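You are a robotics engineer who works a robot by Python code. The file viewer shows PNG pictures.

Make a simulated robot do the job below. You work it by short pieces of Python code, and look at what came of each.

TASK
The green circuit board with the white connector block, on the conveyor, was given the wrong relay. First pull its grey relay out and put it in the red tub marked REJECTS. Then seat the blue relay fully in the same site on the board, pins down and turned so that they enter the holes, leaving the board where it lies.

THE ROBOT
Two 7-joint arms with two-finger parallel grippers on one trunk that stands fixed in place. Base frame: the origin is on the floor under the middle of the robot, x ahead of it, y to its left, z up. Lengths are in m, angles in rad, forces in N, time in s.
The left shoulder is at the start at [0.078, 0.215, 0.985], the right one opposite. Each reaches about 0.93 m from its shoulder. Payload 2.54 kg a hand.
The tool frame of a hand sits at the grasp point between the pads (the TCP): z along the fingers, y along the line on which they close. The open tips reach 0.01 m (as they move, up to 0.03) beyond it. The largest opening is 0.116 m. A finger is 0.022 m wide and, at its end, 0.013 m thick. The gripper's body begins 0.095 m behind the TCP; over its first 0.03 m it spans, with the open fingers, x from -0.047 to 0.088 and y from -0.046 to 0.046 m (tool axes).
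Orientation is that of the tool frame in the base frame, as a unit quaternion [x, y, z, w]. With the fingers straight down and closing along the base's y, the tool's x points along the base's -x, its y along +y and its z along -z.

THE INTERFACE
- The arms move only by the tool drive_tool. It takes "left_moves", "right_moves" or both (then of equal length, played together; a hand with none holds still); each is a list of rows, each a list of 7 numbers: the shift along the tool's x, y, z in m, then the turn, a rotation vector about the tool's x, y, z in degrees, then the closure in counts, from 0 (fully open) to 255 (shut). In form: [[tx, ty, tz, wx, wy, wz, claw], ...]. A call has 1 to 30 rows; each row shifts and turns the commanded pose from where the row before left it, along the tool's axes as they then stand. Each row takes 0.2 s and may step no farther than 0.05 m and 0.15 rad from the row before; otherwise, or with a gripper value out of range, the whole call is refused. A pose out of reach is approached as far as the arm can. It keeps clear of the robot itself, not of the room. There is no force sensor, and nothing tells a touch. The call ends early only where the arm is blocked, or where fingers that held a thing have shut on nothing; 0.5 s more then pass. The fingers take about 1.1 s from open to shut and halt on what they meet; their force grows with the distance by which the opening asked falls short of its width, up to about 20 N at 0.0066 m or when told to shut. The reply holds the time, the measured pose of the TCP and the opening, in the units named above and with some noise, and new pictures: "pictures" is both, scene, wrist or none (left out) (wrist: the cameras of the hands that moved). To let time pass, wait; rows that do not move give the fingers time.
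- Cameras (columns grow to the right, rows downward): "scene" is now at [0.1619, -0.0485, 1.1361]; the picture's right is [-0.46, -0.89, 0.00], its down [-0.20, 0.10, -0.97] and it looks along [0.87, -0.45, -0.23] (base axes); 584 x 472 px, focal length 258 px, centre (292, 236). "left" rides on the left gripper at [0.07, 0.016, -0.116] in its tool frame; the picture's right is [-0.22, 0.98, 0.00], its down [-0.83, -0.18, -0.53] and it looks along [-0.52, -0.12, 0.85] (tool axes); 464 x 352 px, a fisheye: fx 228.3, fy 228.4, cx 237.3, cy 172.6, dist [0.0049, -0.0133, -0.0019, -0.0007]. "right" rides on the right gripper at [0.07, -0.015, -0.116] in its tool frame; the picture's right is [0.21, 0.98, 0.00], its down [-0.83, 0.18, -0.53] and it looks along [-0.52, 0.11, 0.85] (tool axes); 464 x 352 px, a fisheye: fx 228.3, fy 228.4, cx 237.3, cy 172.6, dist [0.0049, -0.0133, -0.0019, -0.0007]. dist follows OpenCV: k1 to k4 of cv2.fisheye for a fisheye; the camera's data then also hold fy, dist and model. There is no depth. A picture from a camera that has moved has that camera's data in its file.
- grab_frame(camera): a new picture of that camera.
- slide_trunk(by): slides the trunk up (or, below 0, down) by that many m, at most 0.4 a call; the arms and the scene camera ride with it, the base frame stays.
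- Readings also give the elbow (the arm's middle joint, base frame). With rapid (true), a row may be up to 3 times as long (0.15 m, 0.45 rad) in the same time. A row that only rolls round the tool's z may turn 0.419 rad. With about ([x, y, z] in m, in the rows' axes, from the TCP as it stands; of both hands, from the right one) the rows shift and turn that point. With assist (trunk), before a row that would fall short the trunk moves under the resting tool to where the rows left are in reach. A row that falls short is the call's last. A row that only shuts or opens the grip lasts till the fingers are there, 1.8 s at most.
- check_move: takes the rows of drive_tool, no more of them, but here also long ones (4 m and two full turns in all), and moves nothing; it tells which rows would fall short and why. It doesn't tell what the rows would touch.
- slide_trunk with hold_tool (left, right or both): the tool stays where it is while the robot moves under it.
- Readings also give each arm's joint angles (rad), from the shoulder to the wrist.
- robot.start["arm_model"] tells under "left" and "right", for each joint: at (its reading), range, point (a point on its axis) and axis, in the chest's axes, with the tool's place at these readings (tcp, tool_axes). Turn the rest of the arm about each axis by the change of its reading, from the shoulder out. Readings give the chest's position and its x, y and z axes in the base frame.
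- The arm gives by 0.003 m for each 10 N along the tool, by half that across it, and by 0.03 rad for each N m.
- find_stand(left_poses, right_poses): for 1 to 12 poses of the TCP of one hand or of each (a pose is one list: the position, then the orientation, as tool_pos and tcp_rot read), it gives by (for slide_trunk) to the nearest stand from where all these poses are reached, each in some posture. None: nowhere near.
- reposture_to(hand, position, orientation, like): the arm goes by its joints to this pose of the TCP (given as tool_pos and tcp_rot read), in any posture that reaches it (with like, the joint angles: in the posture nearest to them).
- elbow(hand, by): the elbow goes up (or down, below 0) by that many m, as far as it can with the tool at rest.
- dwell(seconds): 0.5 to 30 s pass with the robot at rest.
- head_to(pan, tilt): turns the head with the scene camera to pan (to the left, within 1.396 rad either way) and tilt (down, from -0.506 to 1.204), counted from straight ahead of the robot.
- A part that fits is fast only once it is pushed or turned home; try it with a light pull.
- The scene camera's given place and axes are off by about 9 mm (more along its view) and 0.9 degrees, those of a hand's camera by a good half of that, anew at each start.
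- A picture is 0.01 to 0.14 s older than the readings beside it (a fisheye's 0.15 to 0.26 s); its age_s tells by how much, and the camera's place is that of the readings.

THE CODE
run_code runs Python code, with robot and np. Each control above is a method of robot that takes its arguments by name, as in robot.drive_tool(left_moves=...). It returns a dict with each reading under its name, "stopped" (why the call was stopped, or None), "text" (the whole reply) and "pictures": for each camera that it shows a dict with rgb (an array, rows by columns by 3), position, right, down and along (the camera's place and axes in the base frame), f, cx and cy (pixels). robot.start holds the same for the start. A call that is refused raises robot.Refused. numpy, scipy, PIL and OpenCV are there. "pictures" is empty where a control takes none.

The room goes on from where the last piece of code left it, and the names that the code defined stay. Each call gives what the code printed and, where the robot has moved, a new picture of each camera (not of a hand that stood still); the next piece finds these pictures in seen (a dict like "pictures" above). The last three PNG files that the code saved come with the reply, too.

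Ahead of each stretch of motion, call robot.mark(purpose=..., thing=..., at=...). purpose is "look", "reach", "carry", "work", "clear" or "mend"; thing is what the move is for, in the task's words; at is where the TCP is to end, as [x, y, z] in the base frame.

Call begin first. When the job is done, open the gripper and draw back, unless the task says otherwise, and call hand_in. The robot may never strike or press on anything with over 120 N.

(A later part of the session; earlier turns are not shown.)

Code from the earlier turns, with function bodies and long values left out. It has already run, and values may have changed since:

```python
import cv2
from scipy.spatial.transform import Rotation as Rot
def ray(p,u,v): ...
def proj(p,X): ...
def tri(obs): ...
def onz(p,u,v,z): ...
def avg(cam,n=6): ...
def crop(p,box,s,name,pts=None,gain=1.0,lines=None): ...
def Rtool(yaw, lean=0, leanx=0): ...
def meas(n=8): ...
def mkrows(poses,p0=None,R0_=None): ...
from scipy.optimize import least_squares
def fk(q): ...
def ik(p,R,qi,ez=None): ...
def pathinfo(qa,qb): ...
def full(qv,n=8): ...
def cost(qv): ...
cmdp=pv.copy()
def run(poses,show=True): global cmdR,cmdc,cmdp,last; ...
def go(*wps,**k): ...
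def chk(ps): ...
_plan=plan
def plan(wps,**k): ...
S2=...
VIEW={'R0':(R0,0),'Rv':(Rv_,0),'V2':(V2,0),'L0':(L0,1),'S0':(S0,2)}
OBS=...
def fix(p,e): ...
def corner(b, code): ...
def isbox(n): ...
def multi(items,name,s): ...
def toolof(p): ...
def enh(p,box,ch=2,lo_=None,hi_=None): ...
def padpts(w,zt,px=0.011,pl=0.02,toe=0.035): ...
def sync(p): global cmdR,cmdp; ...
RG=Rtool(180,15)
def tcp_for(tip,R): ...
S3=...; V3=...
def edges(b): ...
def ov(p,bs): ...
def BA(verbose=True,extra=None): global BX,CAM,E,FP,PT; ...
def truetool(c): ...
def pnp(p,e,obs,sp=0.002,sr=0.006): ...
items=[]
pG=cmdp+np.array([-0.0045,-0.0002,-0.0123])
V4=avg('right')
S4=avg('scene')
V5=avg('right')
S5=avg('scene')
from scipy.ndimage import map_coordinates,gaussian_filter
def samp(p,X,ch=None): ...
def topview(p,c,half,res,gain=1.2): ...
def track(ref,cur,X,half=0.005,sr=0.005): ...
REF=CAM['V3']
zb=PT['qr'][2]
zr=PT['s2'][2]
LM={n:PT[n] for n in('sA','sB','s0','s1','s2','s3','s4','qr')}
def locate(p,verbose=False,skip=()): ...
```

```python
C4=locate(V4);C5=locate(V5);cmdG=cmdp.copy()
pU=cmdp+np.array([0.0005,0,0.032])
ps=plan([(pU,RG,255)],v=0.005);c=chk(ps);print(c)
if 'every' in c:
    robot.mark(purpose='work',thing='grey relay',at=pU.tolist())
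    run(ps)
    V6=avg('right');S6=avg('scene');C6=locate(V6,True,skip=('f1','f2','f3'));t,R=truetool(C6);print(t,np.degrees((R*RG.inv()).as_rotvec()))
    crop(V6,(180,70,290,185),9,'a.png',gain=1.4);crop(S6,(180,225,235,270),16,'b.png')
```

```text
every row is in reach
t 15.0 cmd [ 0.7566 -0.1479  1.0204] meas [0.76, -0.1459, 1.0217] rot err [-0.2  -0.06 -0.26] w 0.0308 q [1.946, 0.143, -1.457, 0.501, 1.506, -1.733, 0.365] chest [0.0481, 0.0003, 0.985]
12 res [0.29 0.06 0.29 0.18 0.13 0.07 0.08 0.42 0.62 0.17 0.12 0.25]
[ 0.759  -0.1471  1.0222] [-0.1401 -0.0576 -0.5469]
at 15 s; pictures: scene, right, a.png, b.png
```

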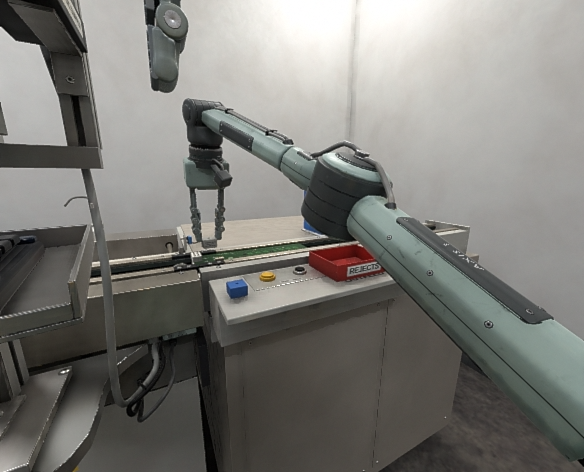

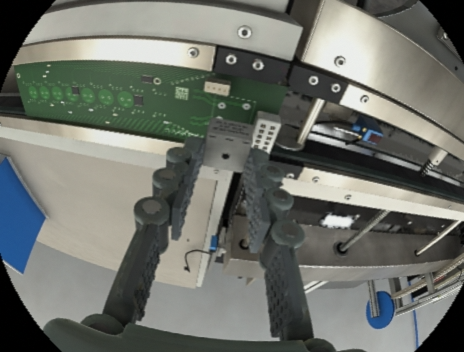

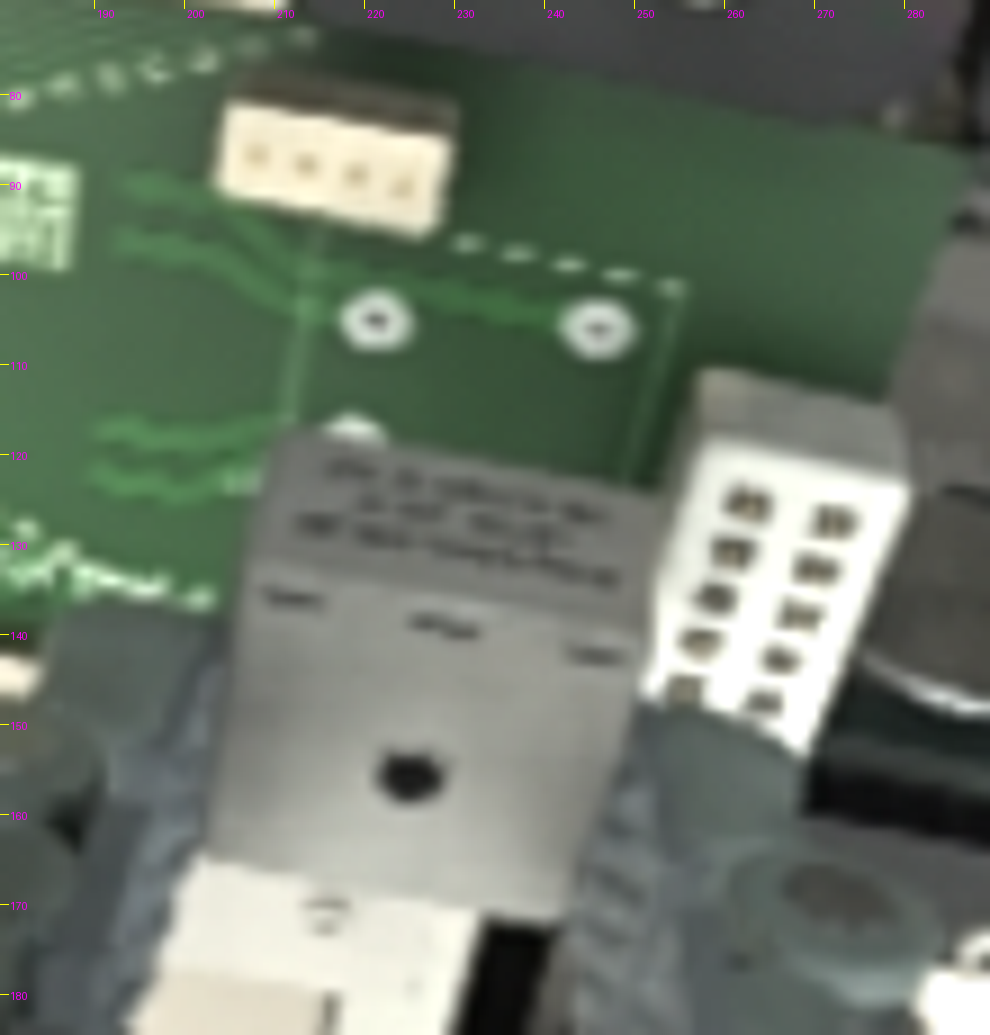

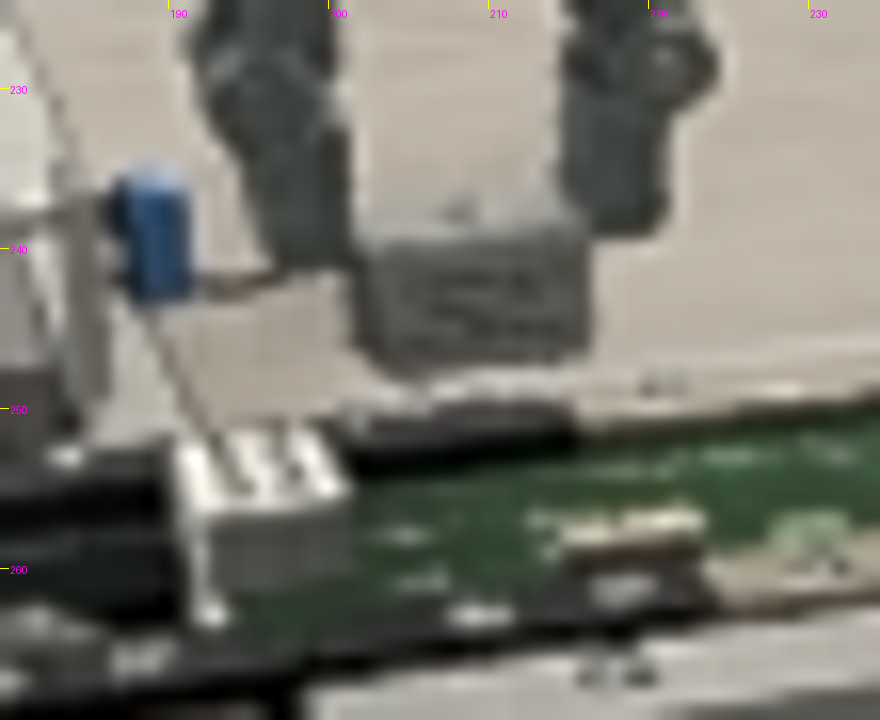

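```python
for uv in((221.3,105),(246,106),(218.7,119),(255.2,101.5),(214.8,96)):print(onz(C6,*uv,zb)-BX['g'][:3])
cS,cR,cV=CAM['S0'],CAM['R0'],CAM['Rv']
T=[tri([(cS,337,265.5),(cR,199.5,153.5)]),tri([(cS,308.5,251.5),(cR,192,208)]),tri([(cS,355.5,244.3),(cR,118.5,192.5)]),tri([(cS,336.5,281.7),(cR,201.5,144.3)]),tri([(cS,208.3,280.8),(cR,301,219),(CAM['L0'],217.3,237.2)])]
for a in T:print(a)
tub=(T[0][0]+T[2][0])/2;print('tub',tub,'blue',BX['u'])
t5,R5=truetool(C5);relT=R5.inv().apply(BX['g'][:3]-t5);print('relay top centre in tool',relT)
cmdp,cmdR=truetool(C6)
def Ryaw(a):return Rot.from_euler('z',a,degrees=True)*RG
def at_relay(top,a):return np.array(top)-Ryaw(a).apply(relT),Ryaw(a)
zt_=BX['u'][2]+0.0045
W=[(*at_relay([0.715,-0.25,1.02],35),255),(*at_relay([tub[0]+0.008,tub[1]+0.012,1.008],85),255),(*at_relay([tub[0],tub[1],zt_+0.015],90),255),(*at_relay([tub[0],tub[1],zt_],90),255)]
ps=plan(W,v=0.03,w=0.11);print(len(ps),chk(ps))
u=BX['u']
W2=[(*at_relay([tub[0],tub[1],1.0],95),165),(*at_relay([u[0],u[1]-0.03,1.0],175),165),(*at_relay([u[0],u[1],u[2]],180),165)]
print(robot.check_move(right_moves=mkrows(ps+W2))['text'])
```

```text
[-0.0069 -0.0101 -0.0192]
[-0.0106  0.01   -0.0192]
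[ 0.0076 -0.0101 -0.0192]
[-0.0167  0.0164 -0.0192]
[-0.0142 -0.0167 -0.0192]
(array([ 0.5446, -0.35  ,  0.9684]), [0.00043009911192378413, 0.0004300991119237559])
(array([ 0.655 , -0.3504,  0.9675]), [0.0013499039884596073, 0.0013499039884596676])
(array([ 0.6552, -0.492 ,  0.9673]), [0.0007867628630194883, 0.0007867628630191913])
(array([ 0.5459, -0.3517,  0.9335]), [0.000503872590289565, 0.0005038725902893398])
(array([ 0.6727, -0.1261,  0.9311]), [0.000922495732588638, 0.0005273415559439755, 0.0008874889417070815])
tub [ 0.5999 -0.421   0.9678] blue [ 0.5812 -0.1594  0.9533  0.0306  0.0302  0.0186  0.0133]
relay top centre in tool [0.0013 0.     0.0267]
20 every row is in reach
every row is in reach
at 15 s; pictures: scene
```

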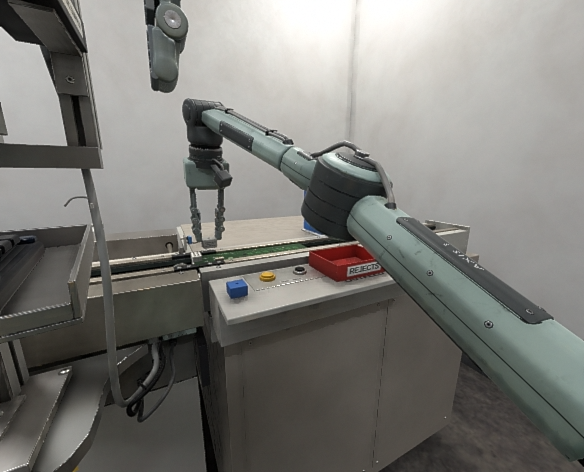

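```python
zt_=0.9585
W=[(*at_relay([0.715,-0.25,1.02],35),255),(*at_relay([tub[0]+0.006,tub[1]+0.012,1.008],85),255),(*at_relay([tub[0],tub[1],zt_+0.008],90),255)]
ps=plan(W,v=0.03,w=0.11)+[(*at_relay([tub[0],tub[1],zt_+d],90),255) for d in(0.003,0)]
tops=np.array([p+R.apply(relT) for p,R,c in ps]);print(tops.round(3).tolist())
out=np.linalg.norm(tops[:,:2]-tub[:2],axis=1)>0.03
if tops[out,2].min()>0.996 and 'every' in chk(ps):
    robot.mark(purpose='carry',thing='grey relay to the red tub marked REJECTS',at=ps[-1][0].tolist())
    run(ps)
    V7=avg('right',3);crop(V7,(120,60,340,240),5,'a.png')
```

```text
[[0.762, -0.155, 0.999], [0.757, -0.165, 1.003], [0.752, -0.177, 1.007], [0.746, -0.191, 1.011], [0.739, -0.206, 1.015], [0.73, -0.222, 1.018], [0.721, -0.239, 1.02], [0.71, -0.258, 1.02], [0.697, -0.278, 1.02], [0.682, -0.301, 1.019], [0.666, -0.324, 1.018], [0.65, -0.345, 1.017], [0.636, -0.365, 1.015], [0.623, -0.382, 1.014], [0.614, -0.396, 1.011], [0.607, -0.406, 1.009], [0.604, -0.413, 1.001], [0.601, -0.418, 0.983], [0.6, -0.421, 0.966], [0.6, -0.421, 0.962], [0.6, -0.421, 0.958]]
!! time: 16.3
left_tool_pos: [0.3343, 0.0013, 1.1935]
left_tcp_rot: [-0.001, 1.0, 0.0, 0.0]
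left_grip_width: 0.1161
left_joint angles: [2.55, 0.286, -1.47, 1.391, -0.627, 2.009, -1.754]
left_elbow: [0.2687, 0.2966, 1.2716]
right_tool_pos: [0.7368, -0.1998, 1.0364]
right_tcp_rot: [-0.155, 0.979, 0.021, 0.132]
right_grip_width: 0.0
right_joint angles: [1.957, 0.353, -1.428, 0.709, 1.587, -1.758, 0.07]
right_elbow: [0.3883, -0.3173, 1.1131]
right joints allow a turn about the tool's z of: [2.793, -2.967]
trunk travel left (down, up): [-0.222, 0.067]
chest position: [0.0475, 0.0004, 0.9846]
chest axes: [[1.0, 0.0, 0.0], [0.0, 1.0, -0.0001], [0.0, 0.0001, 1.0]]
head pan, tilt: [-0.476, 0.229]
stopped in row 5 (right hand): the held thing left the tool; the commanded pose is now the measured one
t 16.3 cmd [ 0.5999 -0.4267  0.9847] meas [0.7368, -0.1998, 1.0364] rot err [  0.32  -0.22 -72.  ] w 0.0 q [1.957, 0.353, -1.428, 0.709, 1.587, -1.758, 0.07] chest [0.0475, 0.0004, 0.9846]
at 16 s; pictures: scene, right, a.png
```

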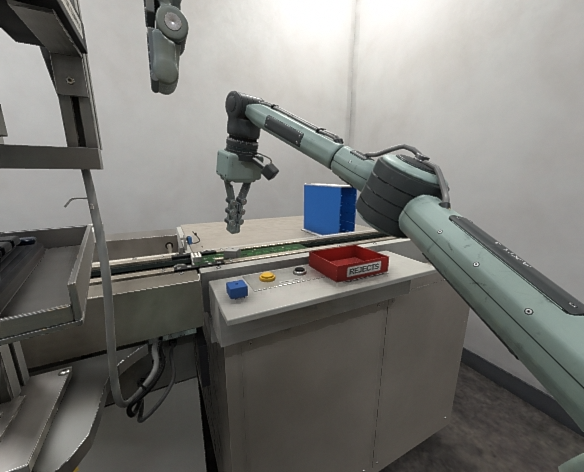

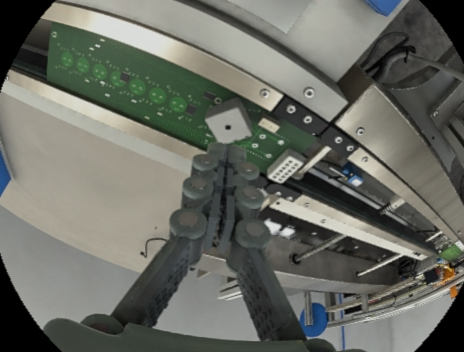

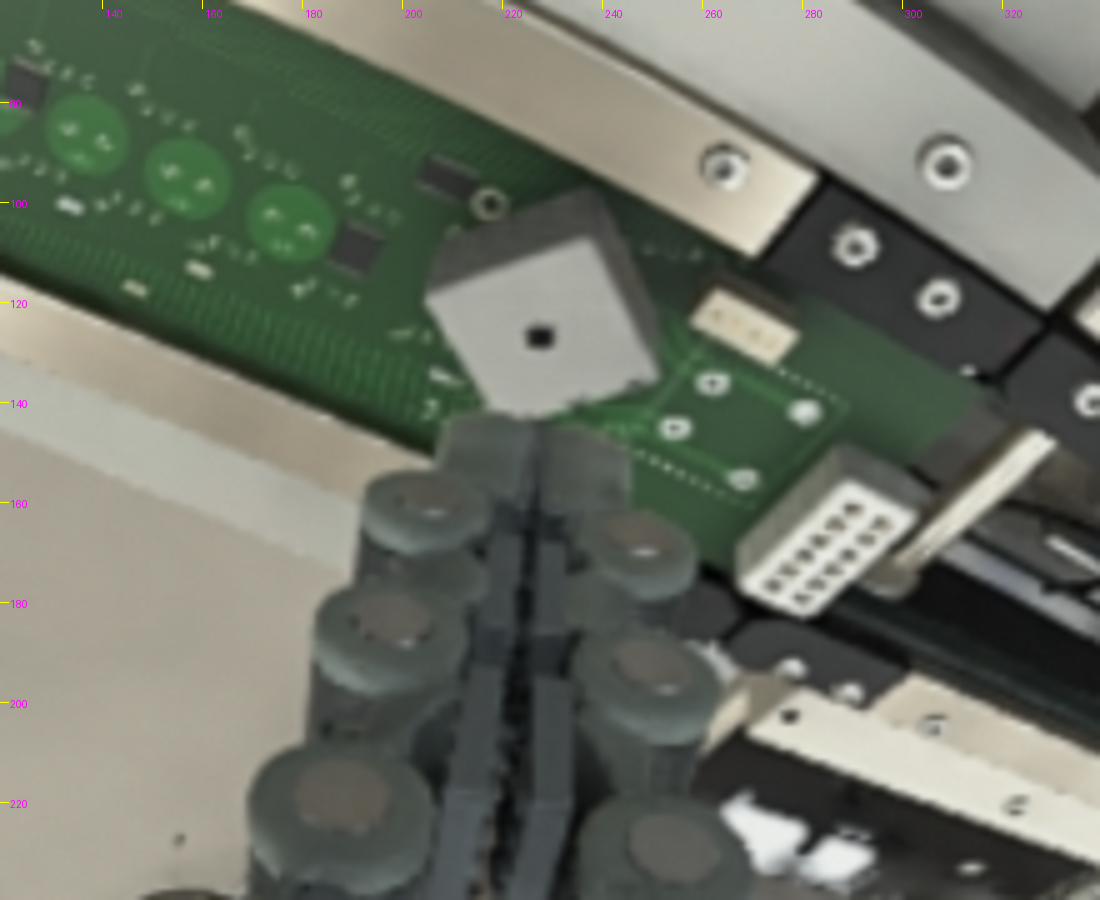

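```python
V7=avg('right');S7=avg('scene');L7=avg('left')
C7=locate(V7,True,skip=('f1','f2','f3','qr'));cmdp,cmdR=truetool(C7);cmdc=255;print(cmdp,toolof(V7)[0])
crop(V7,(195,88,300,170),11,'a.png',gain=1.2,lines=ov(C7,[BX['c'],BX['b']]))
multi([(S7,(185,235,255,275),dict(gain=1.3)),(L7,(185,245,240,285))],'b.png',11)
```

```text
8 res [0.35 0.06 0.15 0.22 0.3  0.52 0.59 0.56]
[ 0.7367 -0.2022  1.0371] [ 0.7367 -0.2004  1.0371]
at 16 s; pictures: a.png, b.png
```

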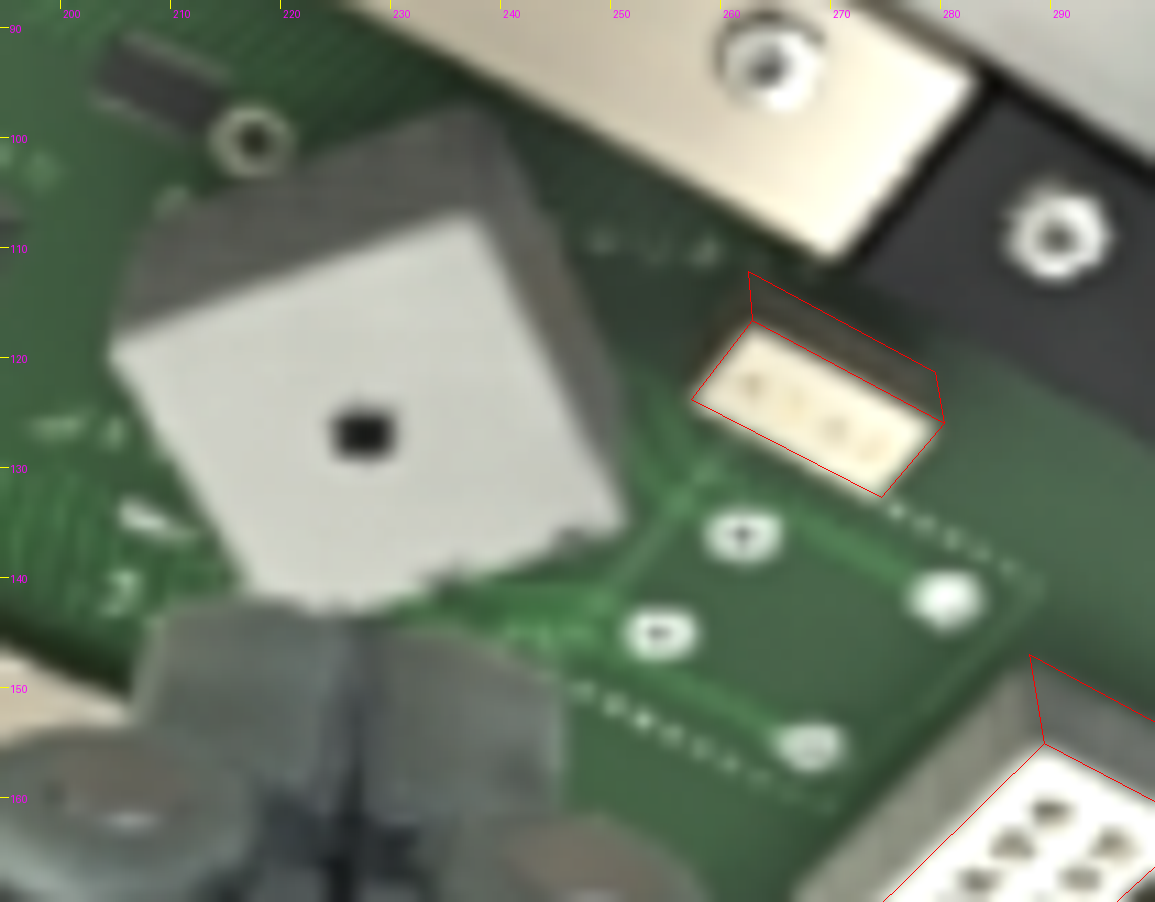

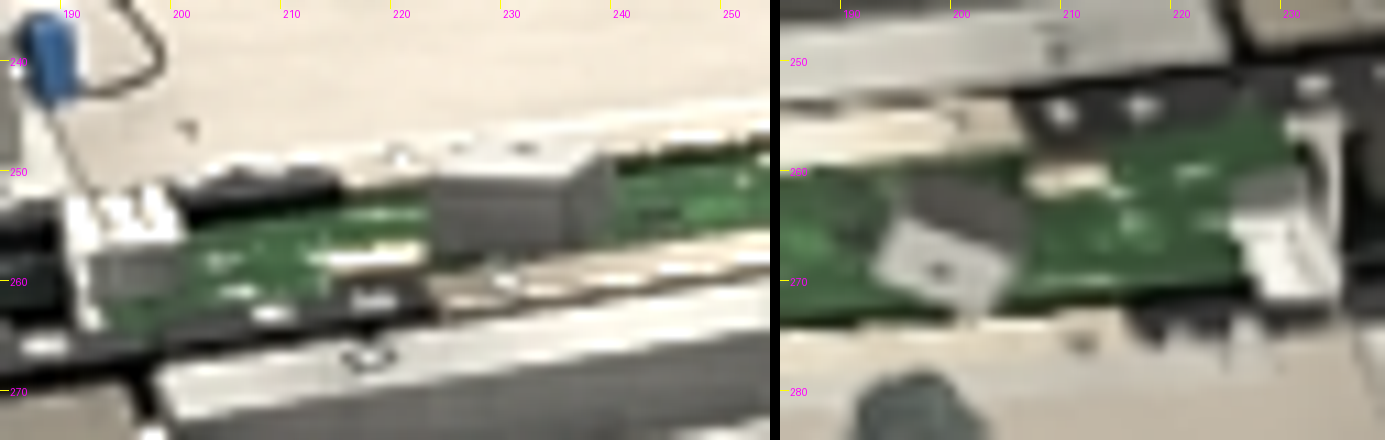

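```python
G=BX['g'].copy()
H=np.array([onz(C7,*uv,zb) for uv in((262,136.1),(280.5,141.9),(254.6,145),(268.2,155.3))]);print(H-G[:3],H.mean(0))
ob={'001':(204.2,119.1),'011':(237.3,106.3),'111':(251.8,135.2),'010':(238,96.3)}
def f(x):
    b=[x[0],x[1],x[2],G[3],G[4],G[5],x[3]]
    return np.r_[(proj(C7,[corner(b,k) for k in ob])-np.array(list(ob.values()))).ravel(),proj(C7,x[:3]+[0,0,.0005])[0]-[227.5,127],proj(CAM['S3'],x[:3])[0]-[232,248],proj(CAM['L0'],x[:3])[0]-[199,269.1]]
s=least_squares(f,[.757,-.195,.969,-.3],x_scale=.001);g2=s.x;print(g2,np.degrees(g2[3]),s.fun.round(1))
a2=np.degrees(g2[3])
def Rl(a,lean):return Rot.from_euler('z',a,degrees=True)*Rtool(180,lean)
R2=Rl(a2,20)
pg2=g2[:3]+np.array([0,0,-0.0075])-R2.apply([0,0,0.0267])
print(pg2)
W=[(pg2+[-0.006,0,0.036],R2,130)]
ps=plan(W,v=0.01,w=0.11);ps2=_plan([(pg2,R2,130)]);print(len(ps),chk(ps+[(pg2,R2,131),(pg2+[0,0,0.03],R2,255)]))
```

```text
[[-0.0068 -0.0106 -0.0192]
 [-0.0109  0.0095 -0.0192]
 [ 0.007  -0.0105 -0.0192]
 [ 0.0113  0.0096 -0.0192]] [ 0.7641 -0.1473  0.9462]
[ 0.75   -0.1975  0.9688  0.9369] 53.682230508628066 [-0.7 -0.2 -0.1  0.2  0.   0.2  0.2 -0.5  0.5  0.5  0.2  0.3  0.2 -0.6]
[ 0.7446 -0.2049  0.9864]
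8 every row is in reach
at 16 s; pictures: scene
```

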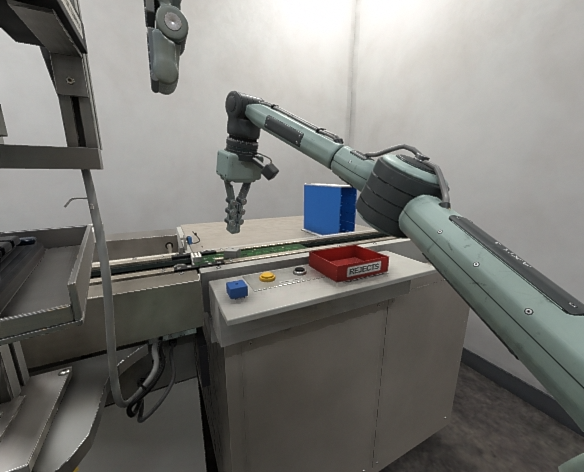

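```python
R2=Rl(a2,18)
pg2=g2[:3]+np.array([0,0,-0.006])-R2.apply([0,0,0.0267])
ps=plan([(pg2+[-0.002,0,0.026],R2,158),(pg2+[0,0,0.012],R2,158),(pg2,R2,158)],v=0.008,w=0.11);c=chk(ps+[(pg2,R2,255),(pg2+[-0.004,0,0.025],R2,255)]);print(len(ps),c)
if 'every' in c:
    robot.mark(purpose='mend',thing='grey relay',at=pg2.tolist())
    run(ps)
    V8=avg('right');C8=locate(V8,True,skip=('qr',));t,R=truetool(C8);print(t,np.degrees((R*R2.inv()).as_rotvec()),R.inv().apply(g2[:3]-t))
    crop(V8,(160,100,300,220),8,'a.png',gain=1.3,lines=ov(C8,[[*g2[:3],*G[3:6],g2[3]]]))
    S8=avg('scene');crop(S8,(205,228,260,272),16,'b.png')
```

```text
12 every row is in reach
t 19.2 cmd [ 0.7451 -0.2042  0.9882] meas [0.7457, -0.2037, 0.9877] rot err [-0.44  0.08  0.35] w 0.0435 q [1.84, 0.382, -1.319, 0.656, 1.632, -1.733, -0.611] chest [0.0475, 0.0004, 0.9846]
4 res [0.06 1.71 0.44 0.08]
[ 0.7452 -0.2045  0.9875] [-0.2502  0.0639  0.3001] [-0.0024  0.0002  0.0204]
at 19 s; pictures: scene, right, a.png, b.png
```

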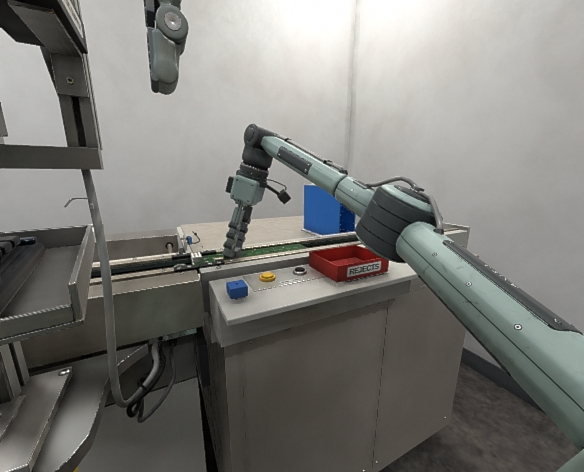

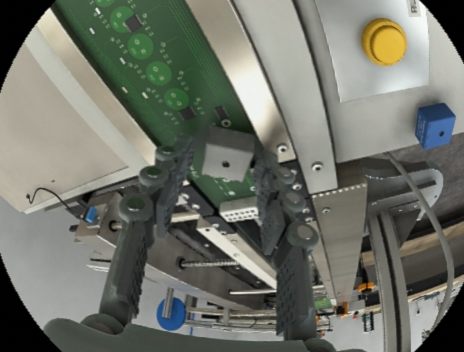

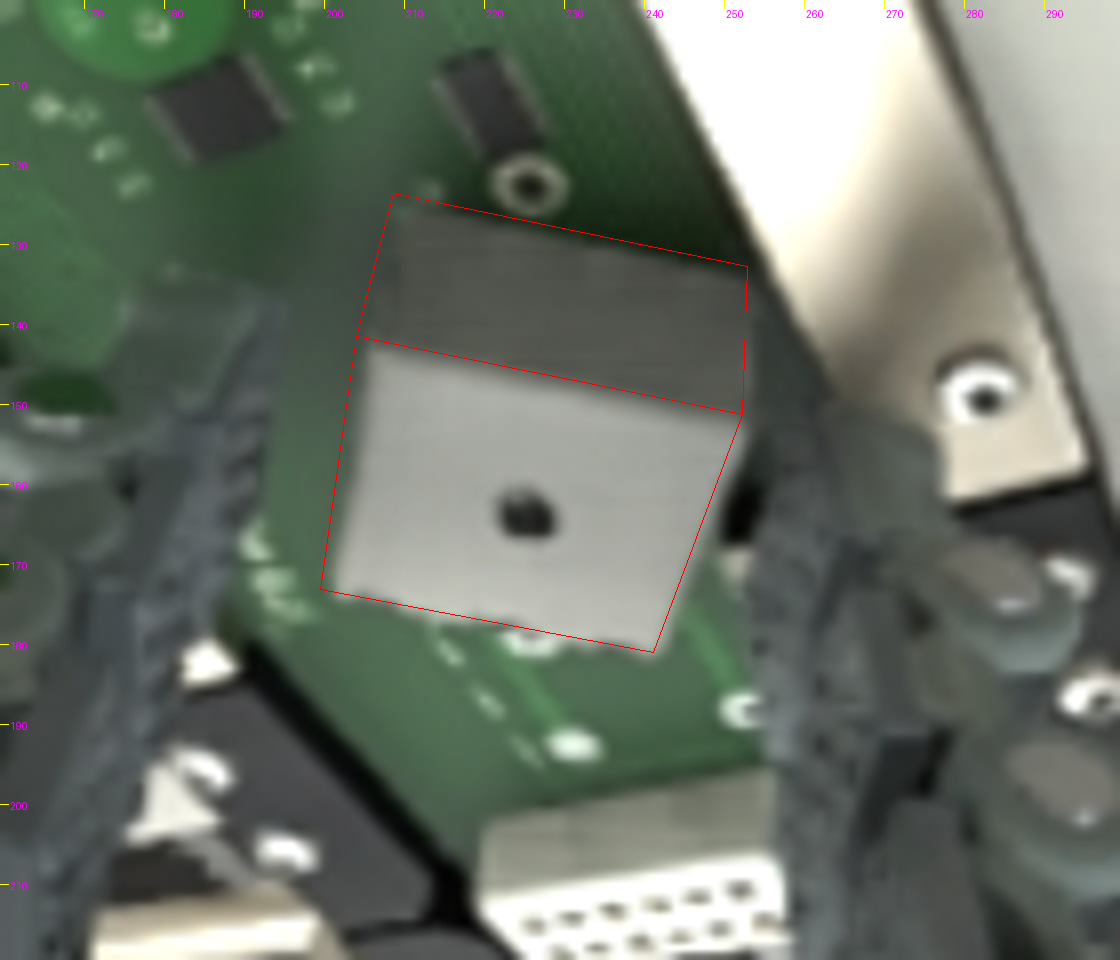

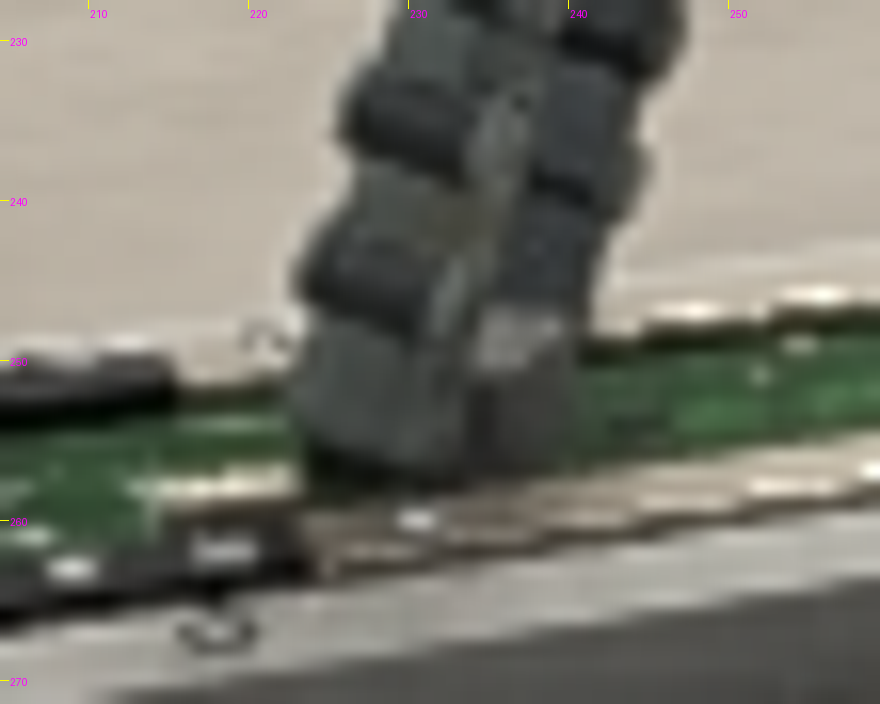

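```python
robot.mark(purpose='mend',thing='grey relay',at=(pg2+[-0.004,-0.003,0.026]).tolist())
run([(pg2,R2,199)])
V9=avg('right',3)
go((pg2+[0,0,0.012],R2,199),(pg2+[-0.004,-0.003,0.026],R2,199),v=0.008)
V10=avg('right');S10=avg('scene')
multi([(V9,(170,110,285,215),dict(gain=1.6)),(V10,(170,110,285,215),dict(gain=1.6))],'a.png',7)
crop(V8,(400,90,464,160),14,'b.png',gain=1.4)
crop(S10,(205,218,260,262),16,'c.png')
```

```text
t 20.6 cmd [ 0.7451 -0.2042  0.9882] meas [0.7458, -0.2039, 0.9875] rot err [-0.44  0.08  0.35] w 0.0309 q [1.84, 0.382, -1.319, 0.656, 1.632, -1.733, -0.611] chest [0.0475, 0.0004, 0.9846]
t 22.1 cmd [ 0.7411 -0.2072  1.0142] meas [0.7394, -0.2036, 1.0143] rot err [-0.44  0.08  0.35] w 0.0309 q [1.899, 0.356, -1.361, 0.593, 1.674, -1.761, -0.634] chest [0.0475, 0.0004, 0.9849]
at 22 s; pictures: scene, right, a.png, b.png, c.png
```

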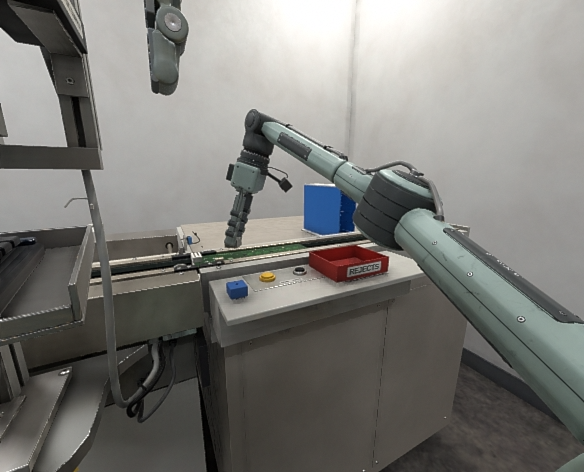

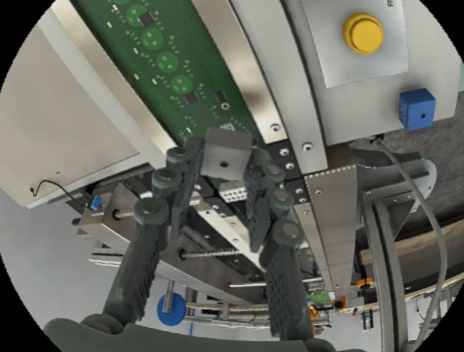

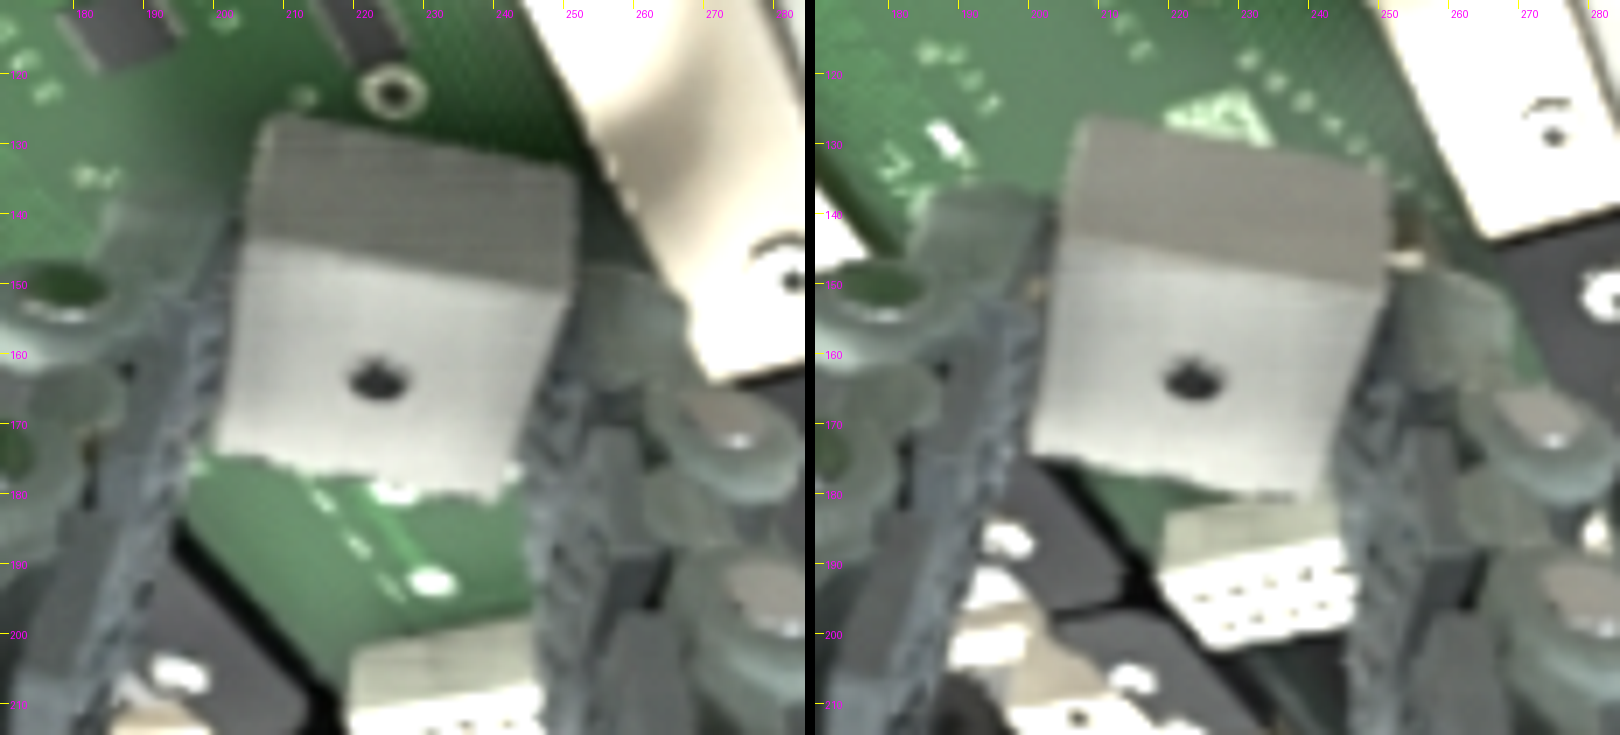

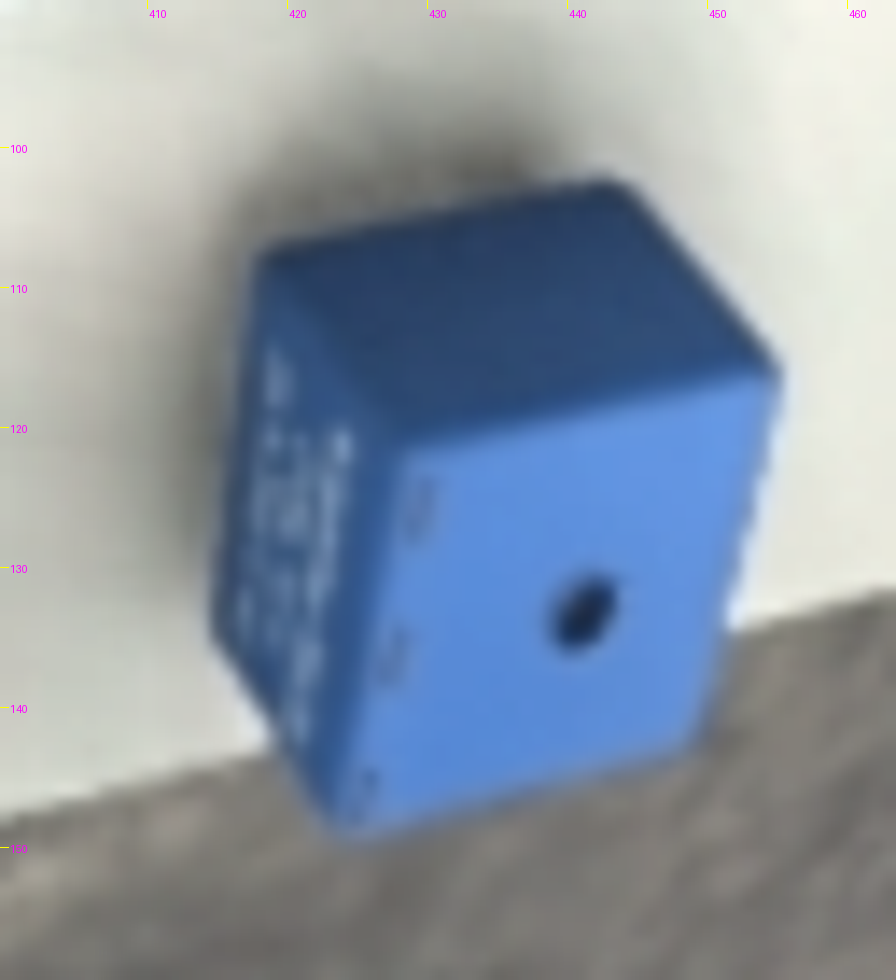

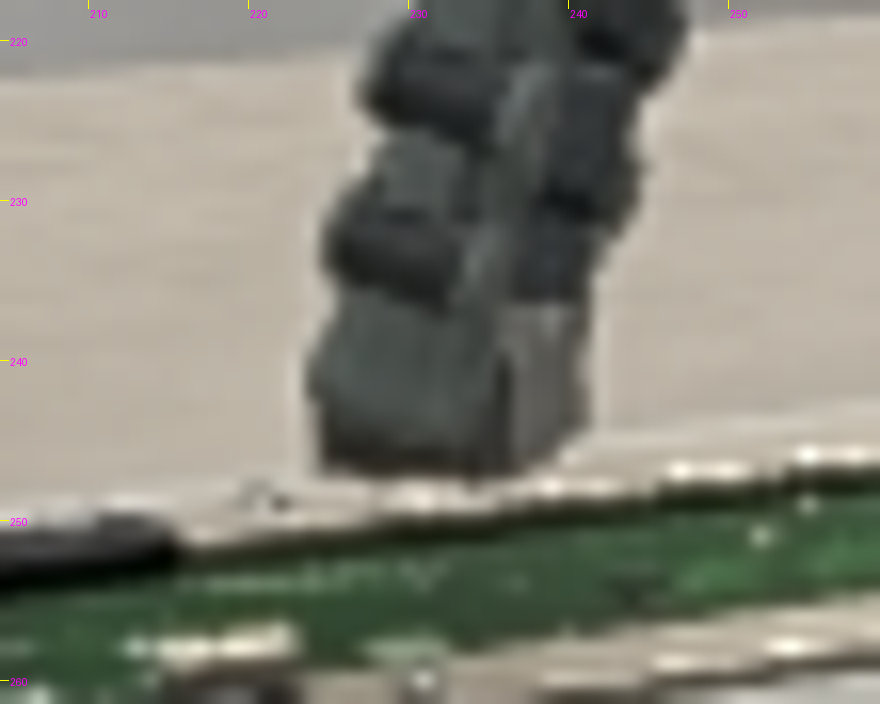

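```python
rel2=np.array([-0.002,0,0.0207])
def at2(top,a):return np.array(top)-Rl(a,18).apply(rel2),Rl(a,18)
cmdp=np.array([0.7398,-0.2045,1.0143])
zt_=0.958
W=[(*at2([0.70,-0.27,1.008],68),199),(*at2([tub[0]+0.008,tub[1]+0.014,1.004],90),199),(*at2([tub[0],tub[1],zt_+0.008],92),199)]
ps=plan(W,v=0.022,w=0.08)+[(*at2([tub[0],tub[1],zt_+d],92),199) for d in(0.003,0)]
tops=np.array([p+R.apply(rel2) for p,R,c in ps]);out=np.linalg.norm(tops[:,:2]-tub[:2],axis=1)>0.03;print(len(ps),tops[out,2].min())
if tops[out,2].min()>0.994 and 'every' in chk(ps):
    robot.mark(purpose='carry',thing='grey relay to the red tub marked REJECTS',at=ps[-1][0].tolist())
    run(ps)
    V11=avg('right',3);crop(V11,(140,70,320,220),6,'a.png')
```

```text
19 0.9973388431573325
t 26.1 cmd [ 0.6002 -0.4293  0.9771] meas [0.6011, -0.4314, 0.979] rot err [-0.51 -0.1   0.12] w 0.0309 q [1.967, 0.916, -1.583, 0.915, 1.904, -1.95, -1.489] chest [0.0474, -0.0016, 0.9859]
at 26 s; pictures: scene, right, a.png
```

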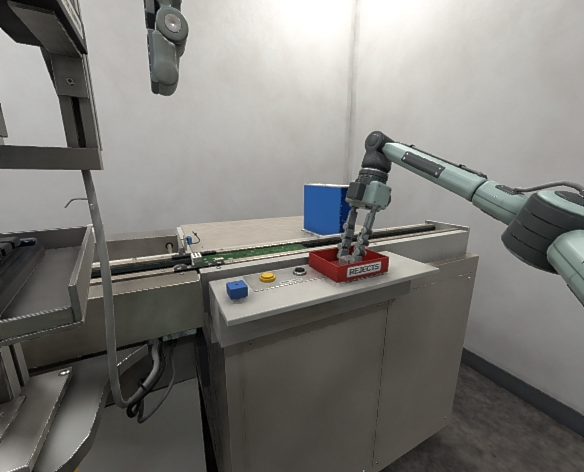

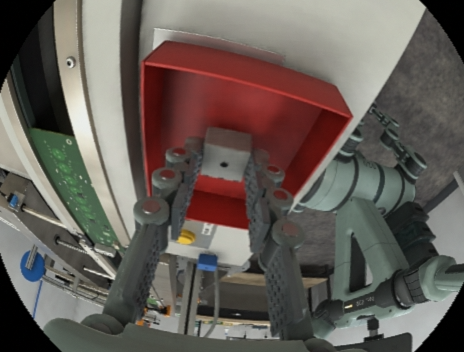

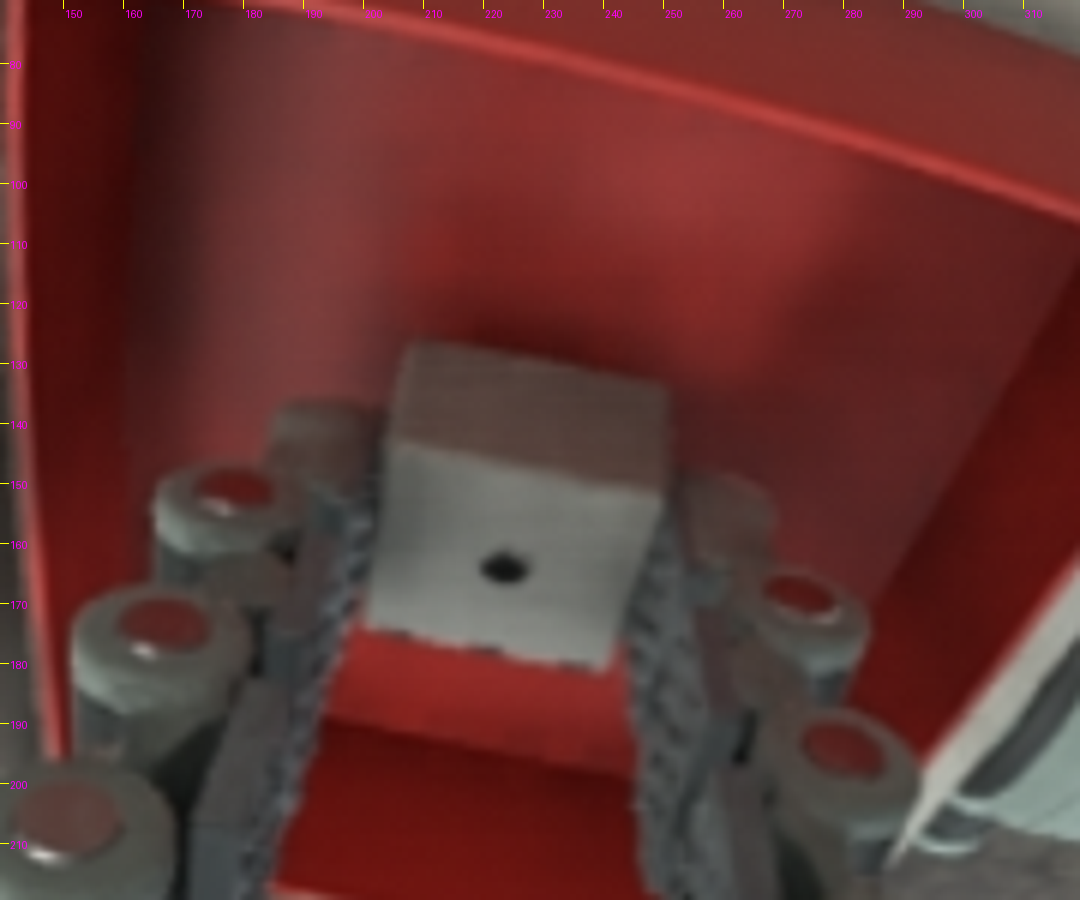

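```python
u=BX['u'].copy()
RB=Ryaw(180+np.degrees(u[6]))
pb=np.array([u[0]+0.011,u[1],u[2]+0.037])
robot.mark(purpose='clear',thing='grey relay',at=(cmdp+[0,0,0.04]).tolist())
run([(cmdp,cmdR,158)])
ps=plan([(cmdp+[0,0.002,0.036],cmdR,158),((0.597,-0.30,1.022),Rl(140,16),158),(pb+[0,-0.008,0.018],RB,158),(pb,RB,158)],v=0.028,w=0.11)
c=chk(ps+[(pb+[0,0,-0.016],RB,159)]);print(len(ps),c)
if 'every' in c:
    robot.mark(purpose='reach',thing='blue relay',at=pb.tolist())
    run(ps)
    V12=avg('right');S12=avg('scene');L12=avg('left')
    crop(V12,(170,90,290,200),9,'a.png',gain=1.3,lines=ov(fix(V12,E[0]),[u]))
    multi([(S12,(210,255,270,310),dict(gain=1.2)),(S12,(305,235,395,290))],'b.png',10)
t,R=truetool(C6);cs=pnp(S6,E[2],dict(sA=(218.4,266),s1=(218.5,261.3),s2=(209.6,262.8),s3=(188.6,265.4),c011=(192.6,256.8),c001=(201.4,255.8)))
crop(S6,(188,228,228,256),26,'c.png',pts=proj(cs,t+R.apply(np.r_[padpts(0.033,0.027),padpts(0.045,0.030)][[0,1,4,5,8,12]])),lines=ov(cs,[[*(t+R.apply(relT)),*G[3:]]]))
```

```text
t 27.1 cmd [ 0.6002 -0.4293  0.9771] meas [0.6011, -0.4314, 0.9791] rot err [-0.51 -0.1   0.12] w 0.0442 q [1.967, 0.916, -1.583, 0.915, 1.904, -1.95, -1.489] chest [0.0474, -0.0015, 0.9859]
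21 every row is in reach
t 31.7 cmd [ 0.5922 -0.1594  0.9903] meas [0.5939, -0.1609, 0.9893] rot err [-0.65 -0.06  0.48] w 0.0442 q [2.098, 0.379, -1.881, 1.002, 2.176, -1.977, -2.531] chest [0.0478, 0.0001, 0.9845]
at 32 s; pictures: scene, right, a.png, b.png, c.png
```

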